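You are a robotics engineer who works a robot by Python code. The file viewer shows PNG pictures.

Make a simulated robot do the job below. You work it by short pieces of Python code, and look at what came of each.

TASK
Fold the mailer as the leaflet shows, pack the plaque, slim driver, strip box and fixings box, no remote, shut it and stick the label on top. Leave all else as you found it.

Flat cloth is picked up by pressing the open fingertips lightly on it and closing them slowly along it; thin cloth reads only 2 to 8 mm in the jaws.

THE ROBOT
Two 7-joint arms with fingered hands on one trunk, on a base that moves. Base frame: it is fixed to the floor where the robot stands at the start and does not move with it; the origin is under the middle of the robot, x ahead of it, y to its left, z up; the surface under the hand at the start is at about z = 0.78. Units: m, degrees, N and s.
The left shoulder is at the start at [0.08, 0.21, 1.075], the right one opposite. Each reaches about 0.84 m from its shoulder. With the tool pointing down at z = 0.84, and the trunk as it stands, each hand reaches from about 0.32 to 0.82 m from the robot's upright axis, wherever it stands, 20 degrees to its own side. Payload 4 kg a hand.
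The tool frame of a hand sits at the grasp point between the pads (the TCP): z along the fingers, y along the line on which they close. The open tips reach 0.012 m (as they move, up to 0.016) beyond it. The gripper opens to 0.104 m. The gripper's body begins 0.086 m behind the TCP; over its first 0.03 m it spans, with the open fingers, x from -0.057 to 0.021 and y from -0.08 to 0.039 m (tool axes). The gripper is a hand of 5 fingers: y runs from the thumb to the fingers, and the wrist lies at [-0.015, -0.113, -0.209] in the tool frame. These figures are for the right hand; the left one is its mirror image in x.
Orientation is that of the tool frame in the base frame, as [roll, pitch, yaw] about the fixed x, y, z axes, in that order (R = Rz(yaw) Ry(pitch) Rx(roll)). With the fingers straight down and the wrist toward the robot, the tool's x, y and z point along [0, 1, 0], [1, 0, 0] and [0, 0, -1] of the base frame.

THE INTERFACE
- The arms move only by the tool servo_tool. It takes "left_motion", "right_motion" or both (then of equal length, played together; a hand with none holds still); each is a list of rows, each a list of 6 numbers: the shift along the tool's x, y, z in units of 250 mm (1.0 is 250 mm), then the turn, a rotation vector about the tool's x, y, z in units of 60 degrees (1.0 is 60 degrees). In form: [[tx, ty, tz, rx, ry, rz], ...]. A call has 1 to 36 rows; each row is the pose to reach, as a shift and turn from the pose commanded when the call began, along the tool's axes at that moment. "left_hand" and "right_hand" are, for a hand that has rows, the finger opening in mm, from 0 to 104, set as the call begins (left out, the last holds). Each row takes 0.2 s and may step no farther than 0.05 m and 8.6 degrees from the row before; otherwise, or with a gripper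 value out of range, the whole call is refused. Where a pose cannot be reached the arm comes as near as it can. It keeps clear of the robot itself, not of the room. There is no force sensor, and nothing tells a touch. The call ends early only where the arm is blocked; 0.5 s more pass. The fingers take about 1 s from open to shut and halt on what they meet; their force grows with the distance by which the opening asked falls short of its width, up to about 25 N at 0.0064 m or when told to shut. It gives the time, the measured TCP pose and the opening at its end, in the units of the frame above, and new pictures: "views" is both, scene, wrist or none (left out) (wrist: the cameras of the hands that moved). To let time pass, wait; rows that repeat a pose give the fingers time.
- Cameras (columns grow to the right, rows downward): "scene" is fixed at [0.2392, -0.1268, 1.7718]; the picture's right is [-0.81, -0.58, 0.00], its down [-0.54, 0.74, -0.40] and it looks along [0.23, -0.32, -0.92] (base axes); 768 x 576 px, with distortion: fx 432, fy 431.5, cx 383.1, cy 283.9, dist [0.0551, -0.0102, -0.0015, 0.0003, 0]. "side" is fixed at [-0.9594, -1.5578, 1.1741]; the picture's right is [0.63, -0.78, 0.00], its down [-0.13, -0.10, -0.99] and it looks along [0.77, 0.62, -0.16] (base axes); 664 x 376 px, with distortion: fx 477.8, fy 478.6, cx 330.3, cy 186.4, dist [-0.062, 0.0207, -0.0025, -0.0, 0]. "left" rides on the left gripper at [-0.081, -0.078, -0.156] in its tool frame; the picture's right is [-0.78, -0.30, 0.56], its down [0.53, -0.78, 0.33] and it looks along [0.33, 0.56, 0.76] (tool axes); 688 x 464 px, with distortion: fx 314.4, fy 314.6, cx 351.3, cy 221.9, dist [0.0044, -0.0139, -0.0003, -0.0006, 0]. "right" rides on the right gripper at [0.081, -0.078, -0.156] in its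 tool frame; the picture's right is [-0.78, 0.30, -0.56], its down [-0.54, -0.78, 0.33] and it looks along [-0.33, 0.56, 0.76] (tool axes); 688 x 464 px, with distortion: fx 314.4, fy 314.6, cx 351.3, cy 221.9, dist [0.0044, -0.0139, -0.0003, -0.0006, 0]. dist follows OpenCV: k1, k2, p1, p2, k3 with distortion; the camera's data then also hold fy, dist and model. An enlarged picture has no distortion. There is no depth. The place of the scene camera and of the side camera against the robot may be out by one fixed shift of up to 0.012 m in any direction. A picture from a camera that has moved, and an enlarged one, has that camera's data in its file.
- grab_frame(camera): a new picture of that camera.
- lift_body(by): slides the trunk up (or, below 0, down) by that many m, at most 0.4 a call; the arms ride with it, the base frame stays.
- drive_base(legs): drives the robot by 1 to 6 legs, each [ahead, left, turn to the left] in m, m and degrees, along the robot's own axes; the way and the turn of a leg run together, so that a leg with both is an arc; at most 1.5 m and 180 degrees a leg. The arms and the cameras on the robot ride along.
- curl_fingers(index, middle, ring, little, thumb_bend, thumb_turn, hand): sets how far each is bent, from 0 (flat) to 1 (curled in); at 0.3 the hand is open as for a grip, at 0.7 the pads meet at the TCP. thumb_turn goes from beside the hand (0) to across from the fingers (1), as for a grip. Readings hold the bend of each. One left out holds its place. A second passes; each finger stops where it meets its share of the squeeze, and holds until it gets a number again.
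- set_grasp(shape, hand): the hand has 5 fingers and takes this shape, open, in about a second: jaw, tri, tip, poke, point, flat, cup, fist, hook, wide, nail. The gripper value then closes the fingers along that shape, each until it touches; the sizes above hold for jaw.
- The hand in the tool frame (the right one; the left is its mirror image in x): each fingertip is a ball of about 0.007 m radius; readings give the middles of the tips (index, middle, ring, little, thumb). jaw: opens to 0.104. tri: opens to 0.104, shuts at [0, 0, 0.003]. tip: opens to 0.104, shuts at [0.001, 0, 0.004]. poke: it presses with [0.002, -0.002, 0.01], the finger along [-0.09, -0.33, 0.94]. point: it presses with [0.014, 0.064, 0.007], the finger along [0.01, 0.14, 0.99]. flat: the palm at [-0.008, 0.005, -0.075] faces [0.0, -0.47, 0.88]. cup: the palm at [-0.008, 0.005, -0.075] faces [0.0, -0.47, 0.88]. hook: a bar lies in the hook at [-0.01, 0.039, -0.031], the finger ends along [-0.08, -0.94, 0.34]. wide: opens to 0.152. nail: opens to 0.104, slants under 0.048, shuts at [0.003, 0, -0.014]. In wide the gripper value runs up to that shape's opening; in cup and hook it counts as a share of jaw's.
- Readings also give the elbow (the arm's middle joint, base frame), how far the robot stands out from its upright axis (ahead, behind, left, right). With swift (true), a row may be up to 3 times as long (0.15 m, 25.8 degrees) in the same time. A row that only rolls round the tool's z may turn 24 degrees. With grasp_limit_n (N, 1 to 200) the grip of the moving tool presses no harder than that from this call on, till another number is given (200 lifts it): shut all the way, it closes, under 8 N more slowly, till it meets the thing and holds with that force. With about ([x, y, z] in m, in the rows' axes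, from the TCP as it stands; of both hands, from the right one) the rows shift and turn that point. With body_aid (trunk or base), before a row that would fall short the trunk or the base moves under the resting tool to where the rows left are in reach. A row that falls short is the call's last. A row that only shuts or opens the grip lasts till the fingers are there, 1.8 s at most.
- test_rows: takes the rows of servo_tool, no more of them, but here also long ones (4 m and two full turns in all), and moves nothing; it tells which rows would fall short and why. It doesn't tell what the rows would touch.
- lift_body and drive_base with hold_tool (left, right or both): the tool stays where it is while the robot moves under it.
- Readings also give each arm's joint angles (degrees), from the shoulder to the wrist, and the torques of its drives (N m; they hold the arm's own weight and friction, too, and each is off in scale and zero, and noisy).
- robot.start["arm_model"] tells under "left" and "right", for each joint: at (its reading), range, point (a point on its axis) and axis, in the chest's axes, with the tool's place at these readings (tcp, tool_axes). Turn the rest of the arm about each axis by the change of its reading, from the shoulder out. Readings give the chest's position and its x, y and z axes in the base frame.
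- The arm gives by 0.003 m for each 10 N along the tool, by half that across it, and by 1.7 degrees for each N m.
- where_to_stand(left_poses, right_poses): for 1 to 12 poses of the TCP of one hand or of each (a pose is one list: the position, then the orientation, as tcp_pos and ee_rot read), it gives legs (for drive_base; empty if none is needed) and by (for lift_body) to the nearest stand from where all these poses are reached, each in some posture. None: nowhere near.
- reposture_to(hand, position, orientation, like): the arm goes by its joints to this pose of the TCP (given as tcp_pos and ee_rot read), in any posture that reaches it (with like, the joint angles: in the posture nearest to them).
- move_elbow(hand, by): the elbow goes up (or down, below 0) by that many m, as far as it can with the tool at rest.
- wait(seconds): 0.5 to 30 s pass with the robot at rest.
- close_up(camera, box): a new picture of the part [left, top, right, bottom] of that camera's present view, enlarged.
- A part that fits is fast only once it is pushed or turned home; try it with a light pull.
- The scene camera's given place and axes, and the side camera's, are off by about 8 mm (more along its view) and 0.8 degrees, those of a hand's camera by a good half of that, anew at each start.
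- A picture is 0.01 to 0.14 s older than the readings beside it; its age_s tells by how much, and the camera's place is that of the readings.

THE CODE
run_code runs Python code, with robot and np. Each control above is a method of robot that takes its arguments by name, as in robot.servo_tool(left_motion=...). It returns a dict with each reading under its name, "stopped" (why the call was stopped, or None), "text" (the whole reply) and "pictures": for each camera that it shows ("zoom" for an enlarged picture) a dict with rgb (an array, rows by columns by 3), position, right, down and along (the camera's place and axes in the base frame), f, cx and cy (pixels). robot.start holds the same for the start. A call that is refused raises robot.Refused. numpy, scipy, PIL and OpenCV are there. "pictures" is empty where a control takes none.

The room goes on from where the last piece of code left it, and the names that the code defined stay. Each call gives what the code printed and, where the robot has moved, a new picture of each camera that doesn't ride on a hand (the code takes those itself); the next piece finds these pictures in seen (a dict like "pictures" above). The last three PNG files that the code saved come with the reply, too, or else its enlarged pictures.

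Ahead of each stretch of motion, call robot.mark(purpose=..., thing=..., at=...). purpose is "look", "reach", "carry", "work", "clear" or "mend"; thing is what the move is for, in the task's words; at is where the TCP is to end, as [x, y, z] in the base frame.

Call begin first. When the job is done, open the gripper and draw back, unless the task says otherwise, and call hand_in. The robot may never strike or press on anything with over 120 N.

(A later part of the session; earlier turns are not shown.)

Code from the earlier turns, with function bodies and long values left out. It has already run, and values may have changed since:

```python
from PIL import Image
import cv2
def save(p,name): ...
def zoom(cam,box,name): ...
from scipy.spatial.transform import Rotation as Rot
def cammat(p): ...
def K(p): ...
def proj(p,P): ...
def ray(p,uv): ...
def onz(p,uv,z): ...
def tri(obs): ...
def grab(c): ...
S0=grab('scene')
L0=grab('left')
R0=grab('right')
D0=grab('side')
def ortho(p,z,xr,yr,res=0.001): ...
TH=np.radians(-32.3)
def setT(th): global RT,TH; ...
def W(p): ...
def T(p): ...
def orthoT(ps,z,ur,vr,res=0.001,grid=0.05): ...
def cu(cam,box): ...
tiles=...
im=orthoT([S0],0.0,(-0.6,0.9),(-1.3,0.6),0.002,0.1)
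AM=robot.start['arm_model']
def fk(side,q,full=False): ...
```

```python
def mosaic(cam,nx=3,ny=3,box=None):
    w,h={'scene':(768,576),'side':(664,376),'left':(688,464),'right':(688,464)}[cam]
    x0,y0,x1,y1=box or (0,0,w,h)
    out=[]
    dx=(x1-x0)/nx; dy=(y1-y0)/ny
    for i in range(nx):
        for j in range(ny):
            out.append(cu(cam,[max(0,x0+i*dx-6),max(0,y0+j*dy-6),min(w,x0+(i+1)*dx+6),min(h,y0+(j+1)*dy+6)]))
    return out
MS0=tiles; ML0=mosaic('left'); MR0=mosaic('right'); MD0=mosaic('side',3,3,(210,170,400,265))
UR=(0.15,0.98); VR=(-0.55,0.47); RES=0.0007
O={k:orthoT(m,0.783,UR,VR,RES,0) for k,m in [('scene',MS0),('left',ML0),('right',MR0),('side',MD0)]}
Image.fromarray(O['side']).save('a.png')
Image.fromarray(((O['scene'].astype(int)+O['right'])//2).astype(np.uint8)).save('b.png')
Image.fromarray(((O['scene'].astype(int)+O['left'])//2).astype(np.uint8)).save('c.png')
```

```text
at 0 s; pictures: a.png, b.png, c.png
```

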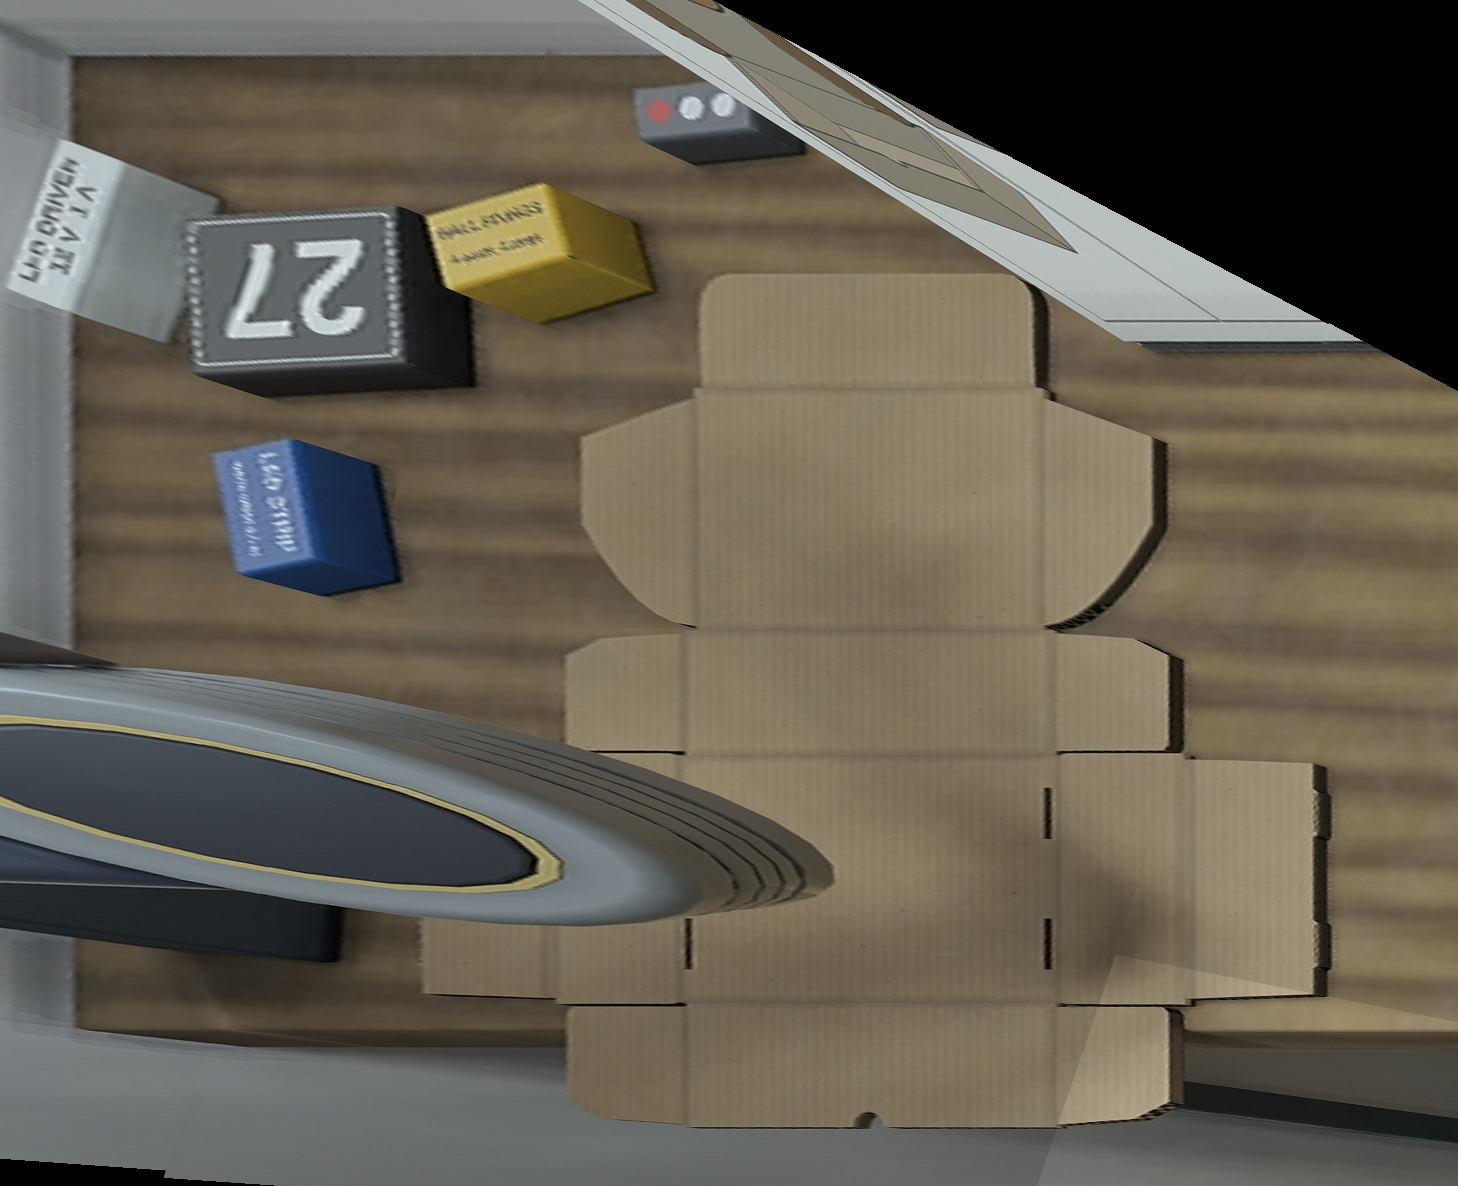

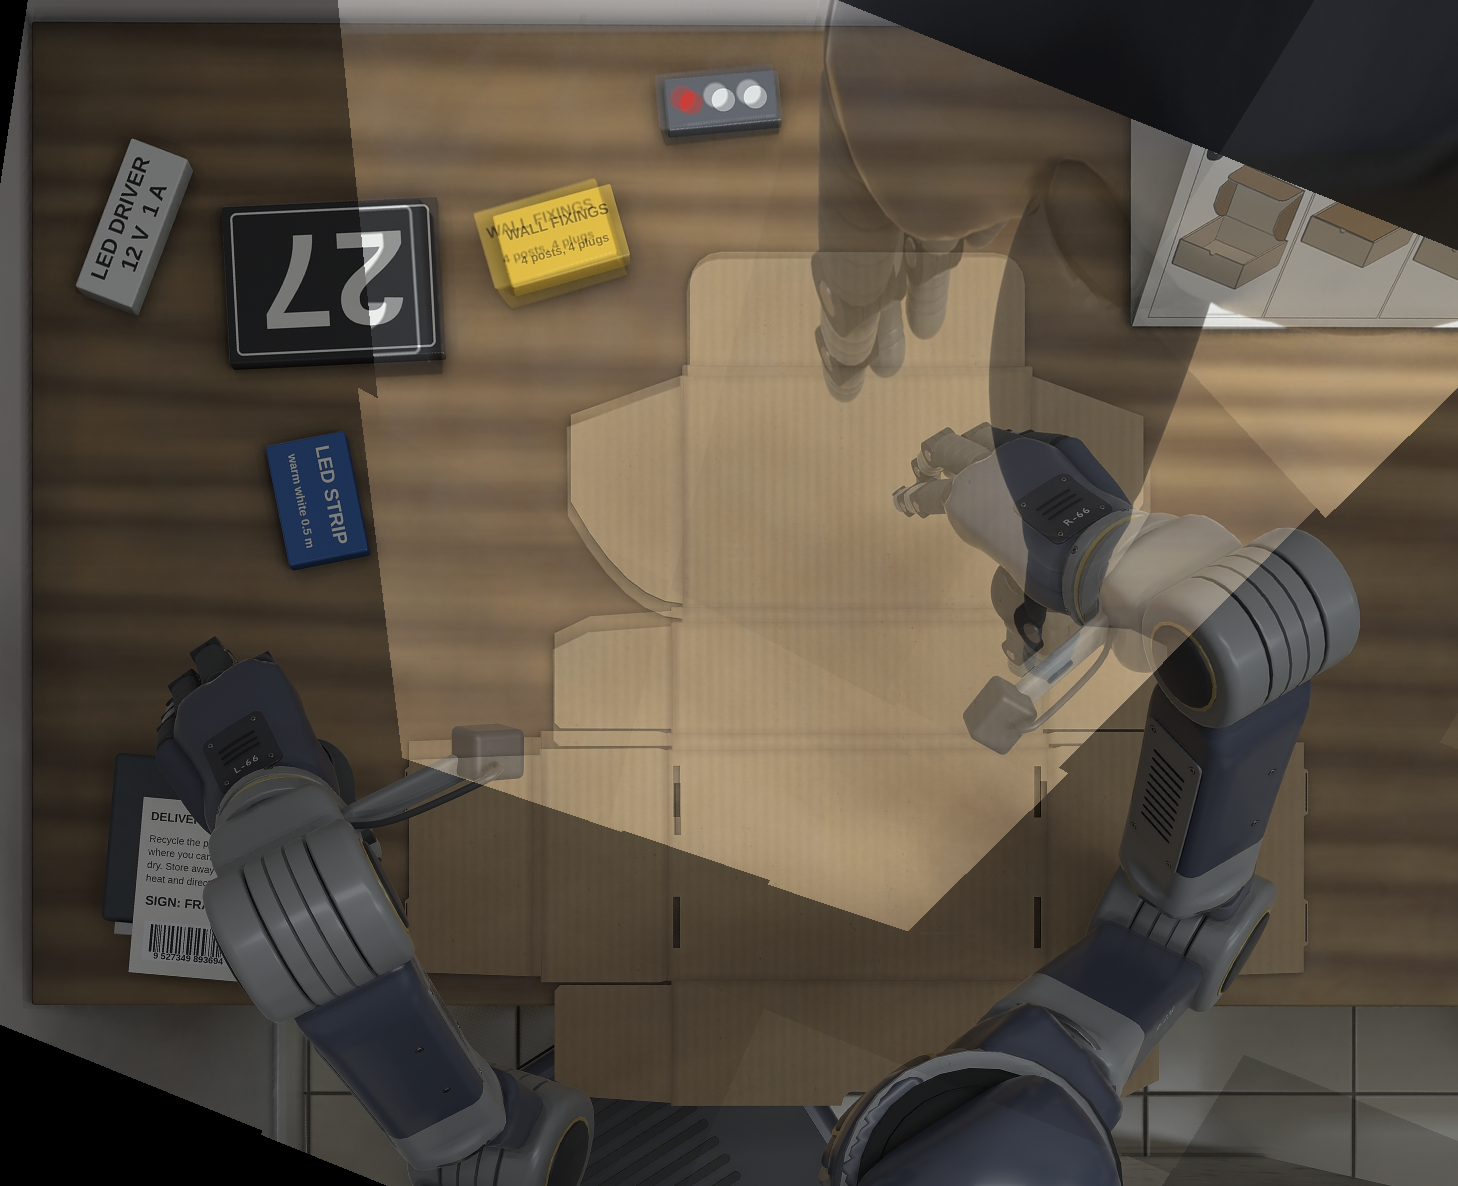

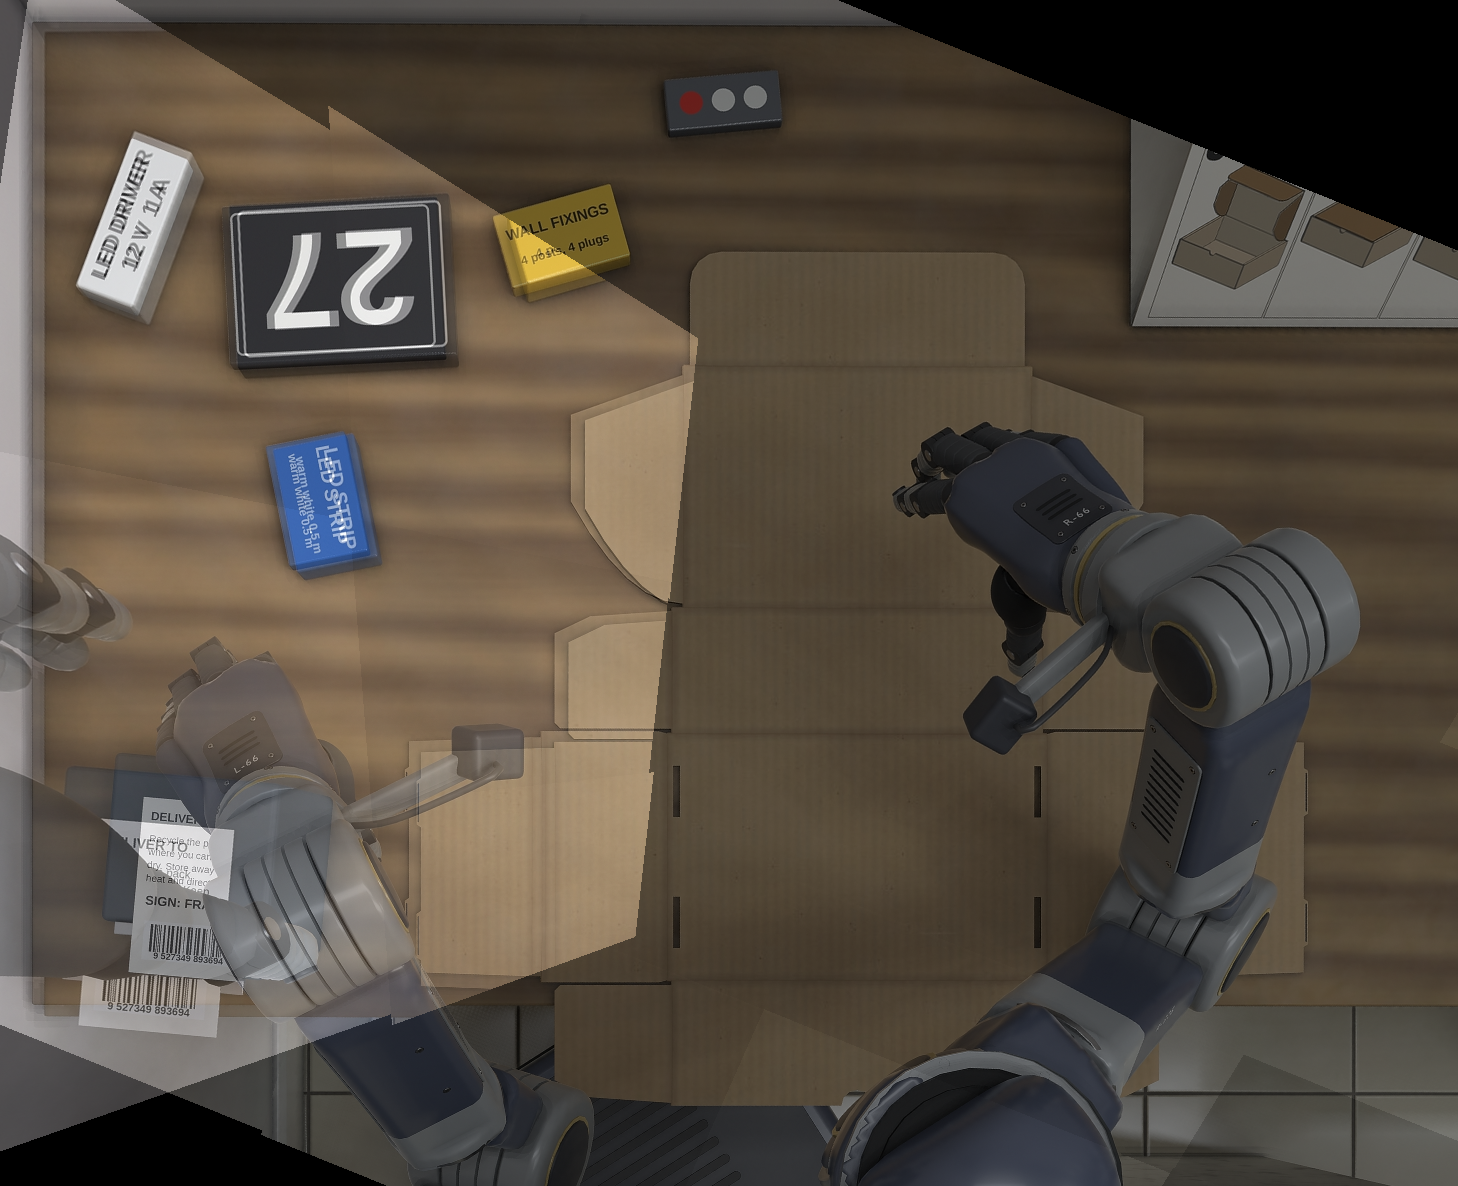

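```python
from scipy.optimize import least_squares
def o2P(c,r,z=0.783): return W([UR[1]-r*RES,VR[1]-c*RES,z])
feat={'a':(409,741),'b':(541,732),'c':(555,633),'d':(590,616),'e':(571,414),'f':(683,367),'g':(1031,367),'h':(1143,415),'sl1':(676,766),'sl2':(676,817),'sl3':(676,897),'sl4':(676,948),
'sr1':(1037,766),'sr2':(1037,817),'sr3':(1037,897),'sr4':(1037,948),'i':(409,972),'j':(671,731),'k':(1045,731),'l':(1303,972),'m':(1303,742),'n':(698,259),'o':(1018,259),'p':(671,983),'q':(571,500),'r':(682,605)}
def gray(im):
    g=cv2.GaussianBlur(cv2.cvtColor(im,cv2.COLOR_RGB2GRAY).astype(np.float32),(0,0),1.2); return g
G={k:gray(v) for k,v in O.items()}
def match(A,B,c,r,off=(0,0),h=14,s=26):
    t=A[r-h:r+h+1,c-h:c+h+1]; c2,r2=c+off[0],r+off[1]
    w=B[r2-h-s:r2+h+s+1,c2-h-s:c2+h+s+1]
    m=cv2.matchTemplate(w,t,cv2.TM_CCOEFF_NORMED); i,j=np.unravel_index(m.argmax(),m.shape)
    if 0<i<m.shape[0]-1 and 0<j<m.shape[1]-1:
        di=0.5*(m[i-1,j]-m[i+1,j])/(m[i-1,j]-2*m[i,j]+m[i+1,j]); dj=0.5*(m[i,j-1]-m[i,j+1])/(m[i,j-1]-2*m[i,j]+m[i,j+1])
    else: di=dj=0
    return c2+j-s+dj,r2+i-s+di,m.max()
MM={}
for k,off in [('left',(12,8)),('right',(0,10)),('side',(12,22))]:
    for n,(c,r) in feat.items():
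        x,y,sc=match(G['scene'],G[k],c,r,off,s=14)
        if sc>0.8: MM[k,n]=(x,y); print(k,n,round(x-c,1),round(y-r,1),round(sc,2))
```

```text
left a 11.8 11.1 0.99
left b 13.9 10.8 0.99
left c 14.1 9.1 1.0
left d 13.9 8.9 1.0
left e 14.3 5.6 0.99
left q 14.2 5.9 0.99
right b -1.3 18.0 0.99
right c -2.0 16.3 0.99
right d -1.7 16.1 1.0
right e -3.9 12.4 0.99
right f -2.6 10.9 0.99
right sl1 0.2 17.4 0.97
right sl2 0.8 13.1 0.81
right j 0.3 17.1 0.99
right n -3.7 8.2 0.99
right q -3.2 15.0 0.99
right r -0.7 15.1 1.0
side c 10.4 22.5 0.97
side d 10.4 22.2 0.97
side e 9.8 22.8 0.97
side f 10.6 22.8 0.97
side g 11.1 21.5 0.86
side h 8.4 19.2 0.83
side sl4 11.9 21.2 0.98
side sr1 9.9 21.6 0.99
side sr2 10.0 21.4 0.98
side sr3 10.2 21.6 0.98
side sr4 10.2 21.3 0.98
side j 12.5 22.3 0.97
side l 10.0 21.4 0.85
side n 8.6 21.8 0.96
side p 13.1 21.6 0.97
side q 10.0 23.1 0.95
side r 13.0 22.0 0.96
at 0 s; pictures: none, as the robot has not moved
```

```python
CAL={k:np.zeros(6) for k in ['scene','side','left','right']}
def corr(p,cam,x=None):
    x=CAL[cam] if x is None else x
    M=cammat(p); q=dict(p)
    q['position']=np.array(p['position'])+x[:3]@M
    M2=Rot.from_rotvec(x[3:]).as_matrix().T@M
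    q['right'],q['down'],q['along']=M2
    return q
def pin(p):  # ideal pinhole stand-in with the same pose
    return dict(position=np.array(p['position']),right=p['right'],down=p['down'],along=p['along'],f=1000.,cx=0.,cy=0.)
OBS=[]  # (cam, pinhole, name, uv, sigma px)
base={'scene':S0,'left':L0,'right':R0,'side':D0}
def addobs(cam,p,name,P,sig=0.8):
    q=pin(p); OBS.append((cam,q,name,proj(q,P),sig))
used=set()
for (k,n),(x,y) in MM.items():
    if (k,n) in [('right','sl2'),('side','g'),('side','h'),('side','l'),('right','q'),('left','q'),('side','q'),('right','r'),('side','r')]: continue
    addobs(k,base[k],n,o2P(x,y),{'side':0.5}.get(k,1.5)); used.add(n)
for n in used: addobs('scene',S0,n,o2P(*feat[n]),0.6)
PLANE=set(used)
def BA(verbose=True,zprior=(0.783,0.004)):
    names=sorted(set(o[2] for o in OBS)); cams=list(CAL)
    X0=[]
    for n in names:
        ob=[(corr(o[1],o[0]),o[3]) for o in OBS if o[2]==n]
        X0.append(onz(ob[-1][0],ob[-1][1],0.783) if (n in PLANE or len(ob)<2) else tri(ob)[0])
    x0=np.r_[np.concatenate([CAL[c] for c in cams]),0.783,np.ravel(X0)]
    idx={n:i for i,n in enumerate(names)}
    groups={}
    for o in OBS: groups.setdefault((o[0],tuple(np.round(o[1]['position'],5))),[]).append(o)
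    def f(x):
        r=[]; X=x[25:].reshape(-1,3); C={c:x[6*i:6*i+6] for i,c in enumerate(cams)}
        for (c,_),g in groups.items():
            q=corr(g[0][1],c,C[c]); uv=proj(q,X[[idx[o[2]] for o in g]])
            r.append(((uv-np.array([o[3] for o in g]))/np.array([o[4] for o in g])[:,None]).ravel())
        for c in cams:
            s=1 if c in('scene','side') else 0.55
            r.append(C[c]/(s*np.array([.006,.006,.009,.008,.008,.008])))
        r.append([(x[24]-zprior[0])/zprior[1]])
        r.append([(X[idx[n],2]-x[24])/0.0002 for n in names if n in PLANE])
        return np.concatenate(r)
    s=least_squares(f,x0,x_scale=0.001,loss='soft_l1',f_scale=2)
    for i,c in enumerate(cams): CAL[c]=s.x[6*i:6*i+6]
    cov=np.linalg.inv(s.jac.T@s.jac); sd=np.sqrt(np.diag(cov))
    if verbose:
        print('rms',np.sqrt(np.mean(s.fun**2)),'z',s.x[24],sd[24])
        for i,c in enumerate(cams): print(c,(CAL[c][:3]*1000).round(1),np.degrees(CAL[c][3:]).round(2),(sd[6*i:6*i+3]*1000).round(1))
    return {n:s.x[25+3*i:28+3*i] for n,i in idx.items()},sd[25:].reshape(-1,3).mean(0)
PT,sd=BA(); print(sd)
for n in PT: print(n,T(PT[n]).round(4))
```

```text
rms 0.2793198761681012 z 0.7850003450352109 0.0027910068090287727
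scene [ 4.1  4.1 -4.3] [-0.09  0.19 -0.1 ] [5.  4.8 4.3]
side [ 4.1 -1.4  2.2] [0.04 0.02 0.05] [5.  3.8 8. ]
left [-1.7  1.6  4.7] [-0.07 -0.1   0.06] [2.7 2.6 3. ]
right [1.7 1.3 3.8] [-0.28 -0.03  0.24] [2.5 2.6 2.8]
[0.00308584 0.00269113 0.00279734]
a [0.4515 0.1791 0.785 ]
b [0.4579 0.0866 0.785 ]
c [0.5272 0.0769 0.785 ]
d [0.5391 0.0527 0.785 ]
e [0.6803 0.0658 0.785 ]
f [ 0.7133 -0.0124  0.785 ]
j [ 0.4587 -0.0042  0.785 ]
n [ 0.7889 -0.0228  0.785 ]
p [ 0.2825 -0.0042  0.785 ]
sl1 [ 0.4343 -0.0075  0.785 ]
sl4 [ 0.307  -0.0077  0.785 ]
sr1 [ 0.4344 -0.2605  0.785 ]
sr2 [ 0.3987 -0.2606  0.785 ]
sr3 [ 0.3427 -0.2606  0.785 ]
sr4 [ 0.307  -0.2607  0.785 ]
at 0 s; pictures: none, as the robot has not moved
```

```python
from scipy.spatial.transform import Slerp
RD=np.array([[0,1,0],[1,0,0],[0,0,-1.]]).T
def ori(yaw=0,pitch=0,roll=0):
    # table frame; yaw + turns left, pitch + tips the fingers toward tool y (forward), roll + tips them toward tool x (left)
    return Rot.from_euler('z',yaw,degrees=True).as_matrix()@RD@Rot.from_euler('x',-pitch,degrees=True).as_matrix()@Rot.from_euler('y',roll,degrees=True).as_matrix()
def meas(r,s):
    return T(r[s+'_tcp_pos']),RT.T@Rot.from_euler('xyz',r[s+'_ee_rot'],degrees=True).as_matrix()
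ST=robot.start; CMD={s:meas(ST,s) for s in ['left','right']}
def sync(r,sides=('left','right')):
    global ST; ST=r
    for s in sides: CMD[s]=meas(r,s)
def ang(A,B): return np.degrees(Rot.from_matrix(A.T@B).magnitude())
def at(pt,R,off): return (np.asarray(pt,float)-R@np.asarray(off,float),R)   # pose that puts tool point off at pt
def lerp(a,b,t):
    return (a[0]+(b[0]-a[0])*t, a[1]@Rot.from_rotvec(Rot.from_matrix(a[1].T@b[1]).as_rotvec()*t).as_matrix())
def seg(a,wps,step=0.04,rot=7.5,n=None,blend=0):
    # rows through way points; blend rounds the corners (m)
    P=[a]+[(np.asarray(w[0],float),w[1]) for w in wps]
    if blend:
        Q=[P[0]]
        for i in range(1,len(P)-1):
            l0=np.linalg.norm(P[i][0]-P[i-1][0])+1e-9; l1=np.linalg.norm(P[i+1][0]-P[i][0])+1e-9
            A=lerp(P[i],P[i-1],min(0.45,blend/l0)); B=lerp(P[i],P[i+1],min(0.45,blend/l1))
            for t in np.linspace(0,1,7): Q.append(lerp(lerp(A,P[i],t),lerp(P[i],B,t),t))
        P=Q+[P[-1]]
    c=np.r_[0,np.cumsum([max(np.linalg.norm(P[i+1][0]-P[i][0])/step,ang(P[i][1],P[i+1][1])/rot,1e-6) for i in range(len(P)-1)])]
    n=n or int(np.ceil(c[-1]-1e-6)) or 1
    out=[]
    for s in np.linspace(0,c[-1],n+1)[1:]:
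        i=min(np.searchsorted(c,s,side='left')-1,len(P)-2); i=max(i,0)
        out.append(lerp(P[i],P[i+1],(s-c[i])/(c[i+1]-c[i])))
    return out
def torows(s,path):
    p0,R0_=CMD[s]
    return [list(map(float,np.r_[R0_.T@(p-p0)/0.25,np.degrees(Rot.from_matrix(R0_.T@R).as_rotvec())/60])) for p,R in path]
def tips(r,s):
    p,R=meas(r,s); return p+np.array(r[s+'_fingertips'])@R.T
def rep(r,sides=('left','right')):
    print('t',r['time'],'stopped',r['stopped'])
    for s in sides:
        p,R=meas(r,s)
        print(s,'tcp',p.round(4),'err mm',((p-CMD[s][0])*1000).round(1),'deg',round(ang(R,CMD[s][1]),2),'w',r[s+'_grip_width'],'elbow',T(r[s+'_elbow']).round(3))
        print('   q',r[s+'_joint angles'],'tq',r[s+'_joint torques'])
def go(L=None,R=None,lh=None,rh=None,quiet=False,**kw):
    global ST
    n=max(len(L or []),len(R or [])); paths={}
    for s,p in [('left',L),('right',R)]:
        if p: paths[s]=list(p)+[p[-1]]*(n-len(p))
    for i in range(0,n,36):
        a=dict(kw)
        for s,p in paths.items():
            a[s+'_motion']=torows(s,p[i:i+36]); h={'left':lh,'right':rh}[s]
            if h is not None and i==0: a[s+'_hand']=h
        r=robot.servo_tool(**a); ST=r
        for s,p in paths.items(): CMD[s]=p[i:i+36][-1]
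        if r['stopped']: print(r['text']); break
    if not quiet: rep(r,tuple(paths))
    return r
def test(L=None,R=None):
    a={}; n=max(len(L or []),len(R or []))
    for s,p in [('left',L),('right',R)]:
        if p:
            p=list(p)+[p[-1]]*(n-len(p))
            if n>36: p=[p[int(round(i))] for i in np.linspace(0,n-1,36)]
            a[s+'_motion']=torows(s,p)
    print(robot.test_rows(**a)['text'])
def mark(purpose,thing,p): robot.mark(purpose=purpose,thing=thing,at=[float(round(v,3)) for v in W(p)])
def ik(s,pose,chest,q0,w=0.0,yaw=0):
    Rc=Rot.from_euler('z',yaw,degrees=True).as_matrix()
    p=Rc.T@(pose[0]-chest); R=Rc.T@pose[1]; lo,hi=np.array(AM[s]['range']).T
    q0=np.clip(q0,lo+.1,hi-.1)
    def f(q):
        P,A=fk(s,q); return np.r_[(P-p)*1000,Rot.from_matrix(A@R.T).as_rotvec()*300,0.01*(q-q0),w*((q-(lo+hi)/2)/(hi-lo)*2)**3]
    r=least_squares(f,q0,bounds=(lo,hi)); P,A,pts,_=fk(s,r.x,True)
    return r.x,np.linalg.norm(r.fun[:6]),pts@Rc.T+chest
def chk(s,poses,chest,q0=None,yaw=0):
    q=np.array(q0 if q0 is not None else ST[s+'_joint angles'])
    for po in poses:
        q,e,pts=ik(s,po,np.array(chest),q,1.0,yaw); print(s,po[0].round(3),'err %.1f'%e,q.round(0),'elbow',pts[3].round(2),'wrist',pts[5].round(2))
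TH_R=np.array([0,-0.06,0.002])
for ur,zc in [(-0.05,1.25),(-0.12,1.25)]:
    print(ur,zc)
    chk('right',[at([0.215,-0.18,0.772],ori(10,35),TH_R),at([0.32,-0.18,0.85],ori(10,20),TH_R)],[ur,-0.09,zc])
    chk('left',[(np.array([0.39,-0.06,0.8]),ori(-70,0))],[ur,-0.09,zc])
```

```text
-0.05 1.25
right [ 0.262 -0.172  0.808] err 0.0 [  61.  -59.  -13.  102.   88.  -52. -134.] elbow [-0.1  -0.06  1.11] wrist [ 0.06 -0.22  0.91]
right [ 0.375 -0.17   0.872] err 0.0 [ 73. -52. -51. 114.  13. -40. -66.] elbow [-0.06 -0.07  1.07] wrist [ 0.2  -0.22  1.03]
left [ 0.39 -0.06  0.8 ] err 0.0 [-41.  16.  37.  84.  24. -81. -67.] elbow [0.07 0.07 0.96] wrist [0.37 0.05 1.01]
-0.12 1.25
right [ 0.262 -0.172  0.808] err 0.0 [  55.  -48.  -27.   99.   85.  -34. -123.] elbow [-0.18 -0.11  1.06] wrist [ 0.06 -0.22  0.91]
right [ 0.375 -0.17   0.872] err 0.0 [ 87. -43. -68. 104.   3. -42. -54.] elbow [-0.07 -0.09  1.04] wrist [ 0.2  -0.22  1.03]
left [ 0.39 -0.06  0.8 ] err 0.0 [-34.  30.  40.  67.  16. -80. -75.] elbow [0.07 0.03 0.98] wrist [0.37 0.05 1.01]
at 0 s; pictures: none, as the robot has not moved
```

```python
def base_pose(r):
    x,y,h=r['robot x, y, heading']; return T([x,y,0])[:2],h-np.degrees(TH)
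def leg_to(u,v,h=0):
    (cu_,cv_),ch=base_pose(ST); th=np.radians(h-ch)
    d=Rot.from_euler('z',-ch,degrees=True).as_matrix()[:2,:2]@np.array([u-cu_,v-cv_])
    if abs(th)>1e-3:
        V=np.array([[np.sin(th),-(1-np.cos(th))],[1-np.cos(th),np.sin(th)]])/th; d=np.linalg.solve(V,d)
    return [float(d[0]),float(d[1]),float(np.degrees(th))]
mark('reach','mailer',[0.35,-0.136,1.16])
r=robot.lift_body(by=0.18); sync(r)
lg=leg_to(-0.10,-0.09); print(lg)
r=robot.drive_base(legs=[lg]); sync(r); rep(r); print(base_pose(r),r['stands out'],T(r['chest position']))
L1=grab('left'); R1=grab('right'); save(L1,'a.png'); save(R1,'b.png')
```

```text
[-0.12301854895292541, -0.05760822996485134, -32.3]
t 5.2 stopped None
left tcp [ 0.3447 -0.1401  1.1604] err mm [0. 0. 0.] deg 0.0 w 0.1036 elbow [ 0.105 -0.103  1.096]
   q [-58.3, 62.3, 19.5, 96.8, -48.0, -115.6, 6.8] tq [0.58, 12.01, -1.78, 1.82, -0.14, 0.86, -0.05]
right tcp [ 0.2341 -0.5194  1.1247] err mm [0. 0. 0.] deg 0.0 w 0.1037 elbow [-0.013 -0.532  1.063]
   q [83.2, 54.6, -30.2, 115.7, 65.8, -115.5, -2.8] tq [0.57, 9.02, 2.19, 1.04, -0.04, 1.12, -0.09]
(array([-0.10330379, -0.08754757]), np.float64(-1.0)) [0.526, 0.27, 0.296, 0.518] [-0.10385857 -0.09097426  1.2534    ]
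at 5 s; pictures: scene, side, a.png, b.png
```

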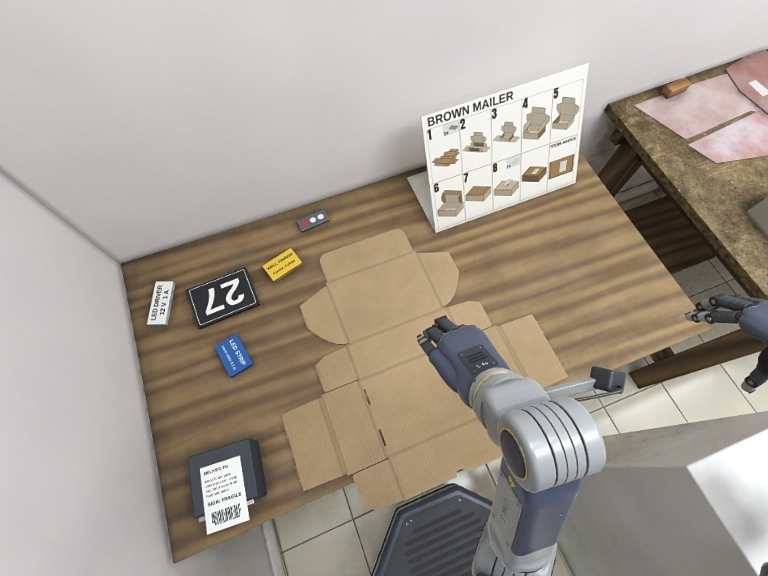

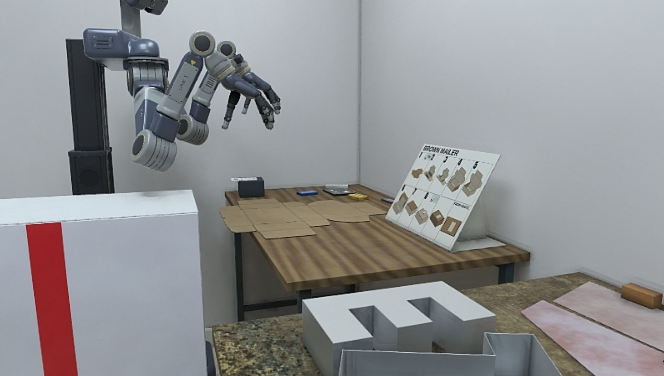

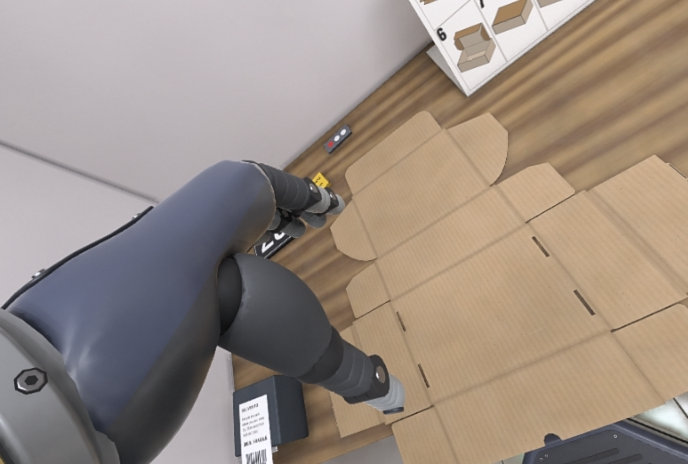

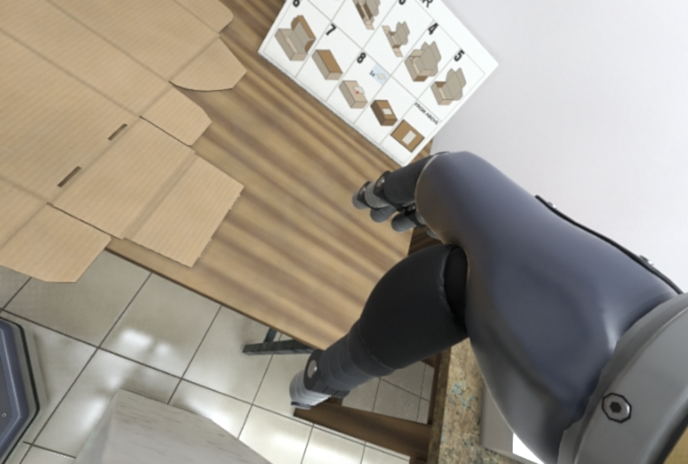

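```python
ML1=mosaic('left',3,3,(220,80,688,464)); MR1=mosaic('right',2,3,(0,0,270,300))
S1=grab('scene'); MS1=mosaic('scene',4,3,(120,190,600,560)); MD1=mosaic('side',3,3,(210,165,400,265))
Os1=orthoT(MS1,0.783,UR,VR,RES,0); Gs1=gray(Os1)
feat.update({'s':(1158,633),'t':(1123,616),'u':(1173,732),'v':(1173,982),'w':(1045,983),'x':(1158,1081),'y':(555,1081),'z':(541,982)})
def addview(cam,p,mos,Gref,skip=(),sig=1.0):
    im=orthoT(mos,0.783,UR,VR,RES,0); g=gray(im); n_=0
    for n,(c,r_) in feat.items():
        if n in skip or n in('q','r'): continue
        Xs=onz(corr(pin(S0),'scene'),proj(pin(S0),o2P(c,r_)),0.785)
        Pp=T(onz(pin(p),proj(corr(pin(p),cam),Xs),0.783))
        off=(int(round((VR[1]-Pp[1])/RES))-c,int(round((UR[1]-Pp[0])/RES))-r_)
        x,y,sc=match(Gref,g,c,r_,off,s=10)
        if sc>0.93 and abs(x-c-off[0])<9 and abs(y-r_-off[1])<9:
            addobs(cam,p,n,o2P(x,y),sig); n_+=1
            if n not in PLANE: PLANE.add(n); addobs('scene',S0,n,o2P(c,r_),0.6)
            print(n,round(x-c-off[0],1),round(y-r_-off[1],1),end=' | ')
    print(cam,n_); return im
Gmix=Gs1.copy(); Gmix[:, 980:]=np.where(np.arange(Gs1.shape[0])[:,None]<1000,Gs1[:,980:],Gs1[:,980:])
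a=addview('left',L1,ML1,Gs1); b=addview('right',R1,MR1,Gs1)
PT,sd=BA(); print(sd)
for n in ['j','k','p','sl1','sr1','sr4','n','l','a']:
    if n in PT: print(n,T(PT[n]).round(4))
Image.fromarray(Os1).save('a.png'); zoom('scene',[175,425,295,545],'b.png'); zoom('side',[220,165,290,205],'c.png')
```

```text
b -1.7 0.4 | c -1.8 1.0 | d -1.6 0.9 | e -1.2 1.8 | f -1.5 1.5 | g -1.3 0.5 | h -1.8 0.6 | sl1 -2.2 0.4 | sl2 -2.1 0.7 | sl3 -2.3 0.2 | sl4 -2.2 0.8 | i -1.6 0.0 | j -1.9 1.3 | m -1.1 0.0 | n -1.9 2.0 | o -1.2 1.1 | p -2.0 -0.1 | s -1.8 0.1 | t -1.3 0.1 | u -1.3 0.2 | z -2.0 -0.1 | left 21
g 0.9 0.2 | h 0.9 -0.1 | l 1.0 0.3 | m 1.7 0.1 | o 1.7 0.2 | s -0.1 -0.7 | t 1.7 -0.1 | u 1.9 0.2 | right 8
rms 0.29566595604419893 z 0.7862240453025962 0.0026183881391650702
scene [-0.8  5.5 -2.8] [-0.06  0.46 -0.13] [3.2 4.  2.6]
side [ 3.1 -1.8  7.8] [0.05 0.01 0.08] [4.5 3.7 6. ]
left [-1.8  2.9  4.6] [ 0.08 -0.06  0.05] [1.8 1.9 2.1]
right [1.9 1.4 4.2] [-0.23 -0.22  0.33] [2.1 1.6 2.5]
[0.00197519 0.00190316 0.00262538]
j [ 0.4581 -0.004   0.7862]
p [ 0.2825 -0.0038  0.7862]
sl1 [ 0.4338 -0.0072  0.7862]
sr1 [ 0.4337 -0.2598  0.7862]
sr4 [ 0.3066 -0.2598  0.7862]
n [ 0.7867 -0.0228  0.7862]
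l [ 0.2896 -0.4465  0.7862]
a [0.451  0.1786 0.7862]
at 5 s; pictures: a.png, b.png, c.png
```

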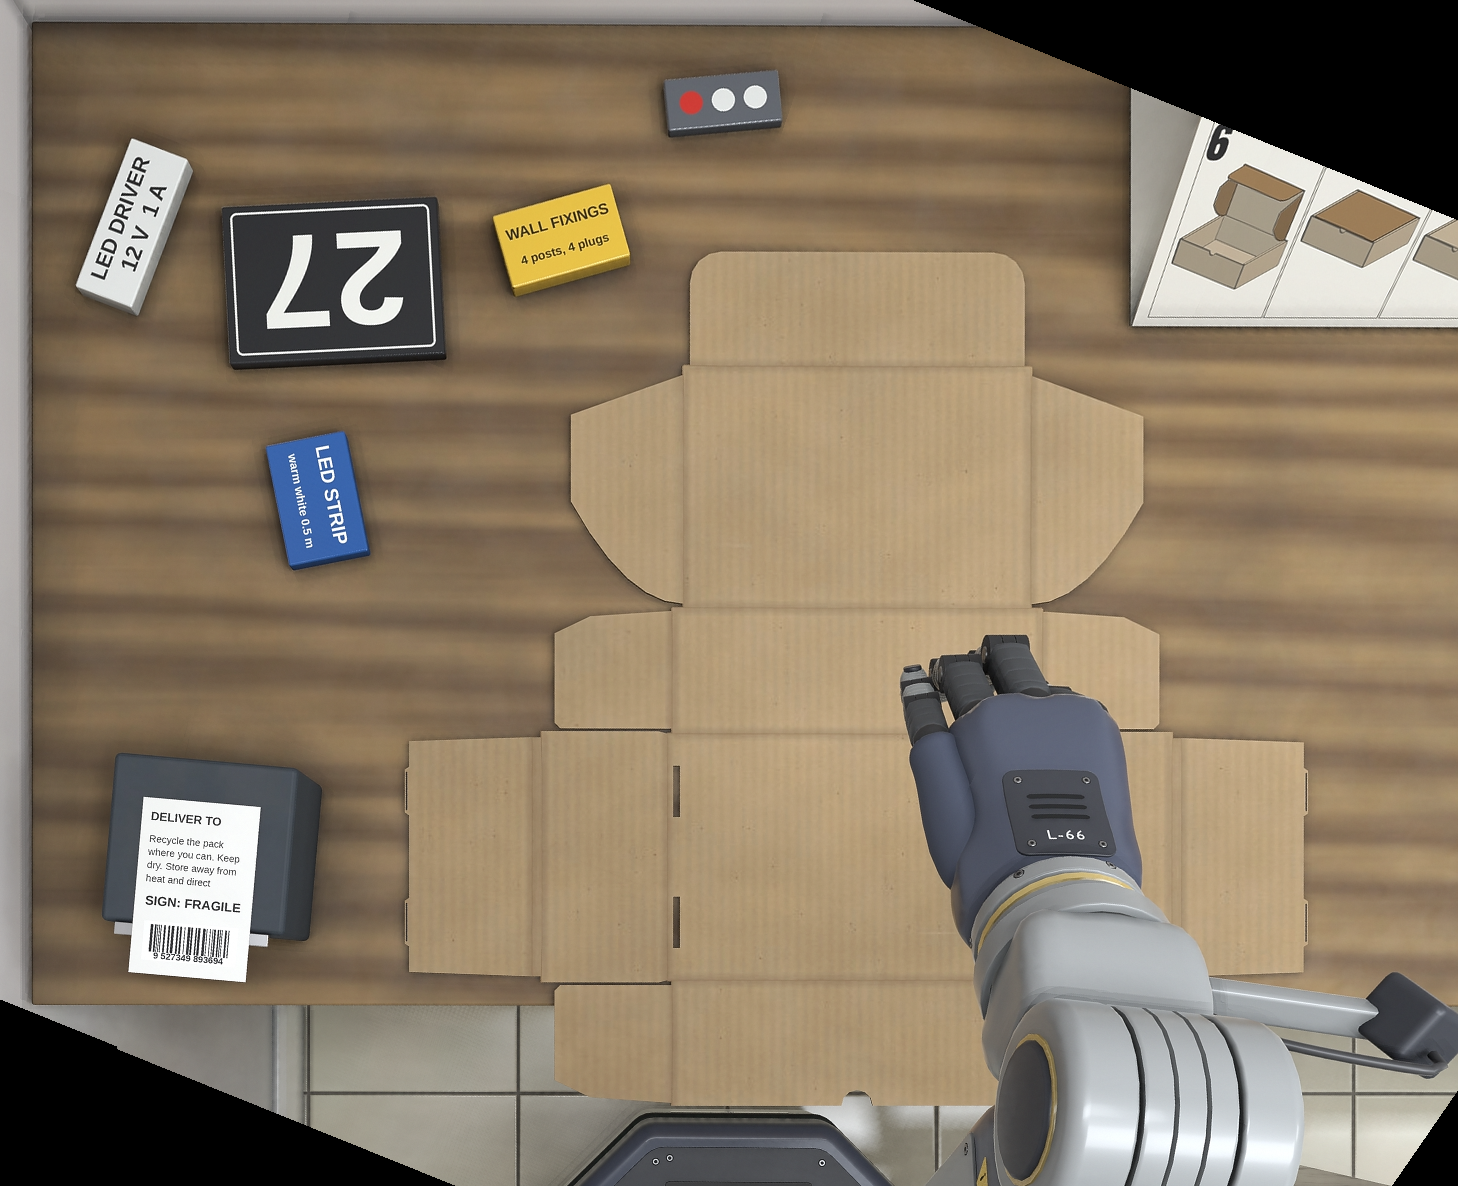

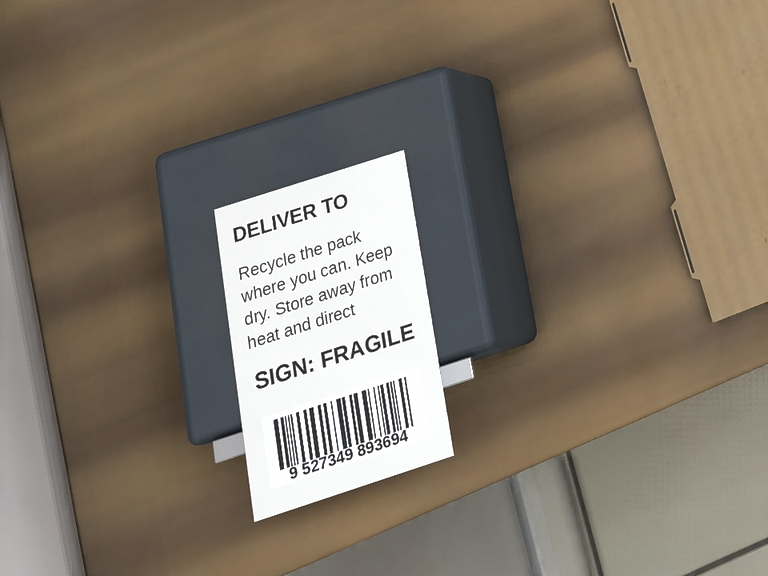

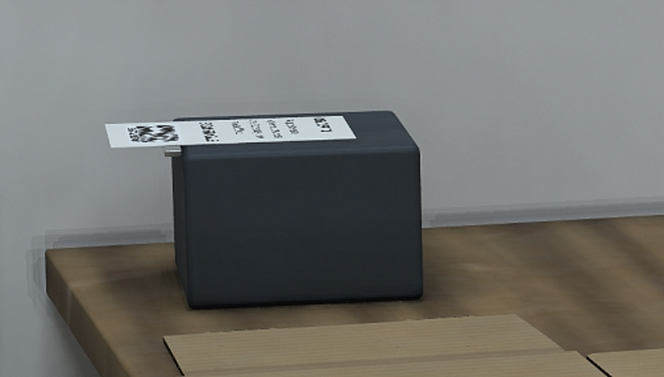

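```python
ZB=0.785
holdL=(np.array([0.40,-0.065,0.803]),ori(-65,0))
Lp=seg(CMD['left'],[(holdL[0]+[0,0,0.06],holdL[1]),holdL],blend=0.04)
TH60=np.array([0,-0.037,0.007])
def fw(phi,rho=0.062,d=0.010,pitch=None,v=-0.19):
    f=np.radians(phi); e=np.array([-np.cos(f),0,np.sin(f)]); n=np.array([-np.sin(f),0,-np.cos(f)])
    pitch=np.interp(phi,[20,120],[50,25]) if pitch is None else pitch
    return at(np.array([0.2835,v,ZB])+rho*e+d*n,ori(8,pitch),TH60)
st=at([0.222,-0.19,0.754],ori(8,50),TH60)
pre=(st[0]+[-0.05,0,0.0],st[1])
Rp=seg(CMD['right'],[(np.array([0.23,-0.30,0.97]),ori(10,30)),(pre[0]+[0,-0.01,0.04],pre[1]),pre,st],blend=0.03)
print(len(Lp),len(Rp)); n=max(len(Lp),len(Rp))
test(L=Lp,R=Rp)
def showpath(s,path,every=3):
    for p,R in path[::every]+[path[-1]]:
        sx=1 if s=='right' else -1
        print(p.round(3),'wrist',(p+R@[-0.015*sx,-0.113,-0.209]).round(3),'cam',(p+R@[0.081*sx,-0.078,-0.156]).round(3),'thumb',(p+R@TH60).round(3))
showpath('right',Rp); showpath('left',Lp,5); showpath('right',[fw(a) for a in range(0,130,20)],1)
```

```text
10 14
every row is in reach
left fingertips at the last pose, as now bent (base frame): [[0.291, -0.325, 0.799], [0.307, -0.328, 0.798], [0.324, -0.331, 0.802], [0.339, -0.33, 0.821], [0.311, -0.209, 0.8]]
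right fingertips at the last pose, as now bent (base frame): [[0.142, -0.296, 0.83], [0.136, -0.312, 0.83], [0.127, -0.327, 0.833], [0.106, -0.334, 0.843], [0.07, -0.271, 0.741]]
[ 0.233 -0.488  1.103] wrist [ 0.106 -0.507  1.303] cam [ 0.143 -0.41   1.253] thumb [ 0.197 -0.489  1.093]
[ 0.232 -0.395  1.037] wrist [ 0.065 -0.428  1.204] cam [ 0.105 -0.328  1.165] thumb [ 0.199 -0.398  1.02 ]
[ 0.229 -0.304  0.97 ] wrist [ 0.032 -0.352  1.096] cam [ 0.072 -0.248  1.067] thumb [ 0.2   -0.309  0.946]
[ 0.205 -0.237  0.882] wrist [-0.014 -0.286  0.96 ] cam [ 0.032 -0.181  0.944] thumb [ 0.183 -0.24   0.851]
[ 0.202 -0.188  0.788] wrist [-0.026 -0.235  0.836] cam [ 0.023 -0.131  0.829] thumb [ 0.184 -0.19   0.755]
[ 0.24  -0.187  0.787] wrist [ 0.012 -0.235  0.835] cam [ 0.061 -0.131  0.827] thumb [ 0.222 -0.19   0.754]
[ 0.351 -0.131  1.126] wrist [ 0.242 -0.101  1.335] cam [ 0.262 -0.201  1.282] thumb [ 0.315 -0.126  1.119]
[ 0.383 -0.088  0.953] wrist [0.315 0.003 1.162] cam [ 0.271 -0.089  1.109] thumb [ 0.357 -0.061  0.946]
[ 0.4   -0.065  0.803] wrist [0.366 0.044 1.012] cam [ 0.294 -0.029  0.959] thumb [ 0.384 -0.031  0.796]
[ 0.24  -0.187  0.808] wrist [ 0.011 -0.235  0.856] cam [ 0.06  -0.131  0.848] thumb [ 0.221 -0.19   0.775]
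[ 0.24  -0.187  0.83 ] wrist [ 0.012 -0.235  0.877] cam [ 0.061 -0.131  0.87 ] thumb [ 0.222 -0.19   0.797]
[ 0.251 -0.187  0.848] wrist [ 0.027 -0.234  0.916] cam [ 0.075 -0.13   0.903] thumb [ 0.23  -0.19   0.817]
[ 0.267 -0.187  0.863] wrist [ 0.051 -0.232  0.95 ] cam [ 0.098 -0.129  0.932] thumb [ 0.244 -0.19   0.834]
[ 0.289 -0.186  0.871] wrist [ 0.081 -0.231  0.978] cam [ 0.126 -0.127  0.954] thumb [ 0.263 -0.19   0.844]
[ 0.313 -0.186  0.872] wrist [ 0.114 -0.229  0.997] cam [ 0.157 -0.126  0.968] thumb [ 0.284 -0.19   0.848]
[ 0.336 -0.186  0.866] wrist [ 0.149 -0.227  1.007] cam [ 0.19  -0.125  0.974] thumb [ 0.306 -0.19   0.844]
[ 0.336 -0.186  0.866] wrist [ 0.149 -0.227  1.007] cam [ 0.19  -0.125  0.974] thumb [ 0.306 -0.19   0.844]
at 5 s; pictures: scene, side
```

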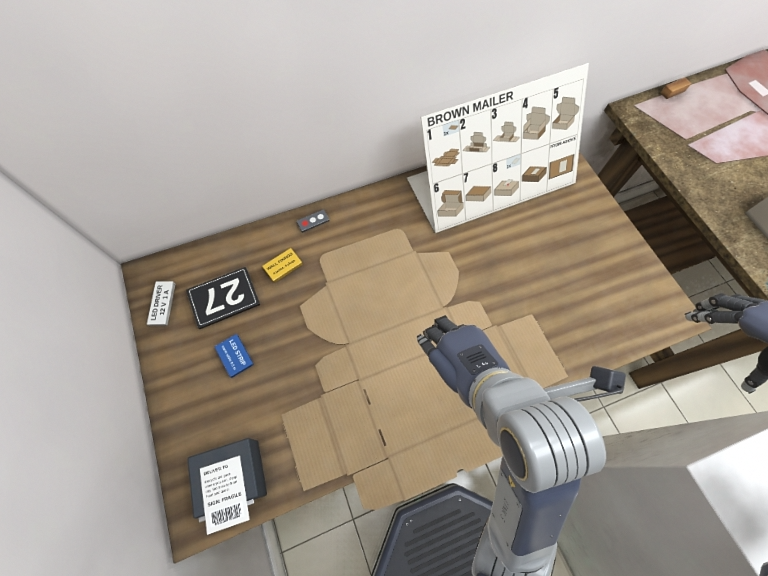

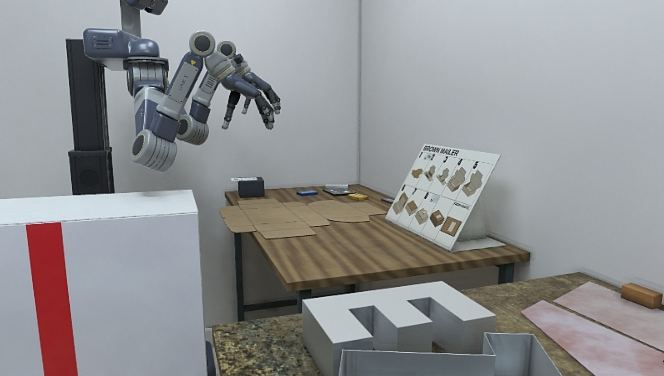

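```python
holdL=(np.array([0.40,-0.065,0.805]),ori(-65,0))
st=at([0.220,-0.18,0.752],ori(5,44),TH60)
pre=(st[0]+[-0.04,0,0.03],st[1])
Rp=seg(CMD['right'],[(np.array([0.23,-0.29,0.97]),ori(6,28)),pre],blend=0.05)
Lp=seg(CMD['left'],[(holdL[0]+[0,0,0.06],holdL[1]),holdL],blend=0.04,n=len(Rp))
mark('reach','mailer front wall',pre[0])
r=go(L=Lp,R=Rp,lh=60,rh=60)
print(r['left_fingertips'],r['right_fingertips']); print(tips(r,'left').round(4)); print(tips(r,'right').round(4))
L2=grab('left'); R2=grab('right'); save(L2,'a.png'); save(R2,'b.png')
```

```text
t 7.5 stopped None
left tcp [ 0.3708 -0.1026  1.0164] err mm [-29.2 -37.6 211.4] deg 33.2 w 0.0598 elbow [ 0.06  -0.048  1.018]
   q [-57.6, 41.0, 42.2, 103.9, -16.2, -97.9, -24.5] tq [-0.06, 9.68, -2.52, 4.12, 0.17, 0.65, 0.03]
right tcp [ 0.2326 -0.3746  1.0288] err mm [  30.9 -196.5  216.1] deg 26.83 w 0.0606 elbow [-0.037 -0.248  0.958]
   q [95.0, -7.5, -45.2, 144.4, 37.8, -100.1, -35.4] tq [1.23, 0.57, -0.2, 3.89, 0.74, 1.03, -0.11]
[[-0.0064, 0.0374, 0.0032], [0.0115, 0.0368, 0.0031], [0.0272, 0.0383, 0.0005], [0.042, 0.0404, -0.0125], [-0.0004, -0.0382, 0.0021]] [[0.0054, 0.037, 0.0043], [-0.0106, 0.0379, 0.0037], [-0.0276, 0.0385, 0.0005], [-0.0427, 0.0405, -0.012], [0.0002, -0.0382, 0.0033]]
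[[ 0.3992 -0.1278  1.0132]
 [ 0.4082 -0.1123  1.0133]
 [ 0.4177 -0.0997  1.0159]
 [ 0.4273 -0.0882  1.0288]
 [ 0.3381 -0.0828  1.0143]]
[[ 0.2688 -0.3669  1.0357]
 [ 0.2704 -0.3829  1.0364]
 [ 0.2711 -0.3999  1.0396]
 [ 0.2703 -0.4151  1.052 ]
 [ 0.1971 -0.3766  1.0144]]
at 8 s; pictures: scene, side, a.png, b.png
```

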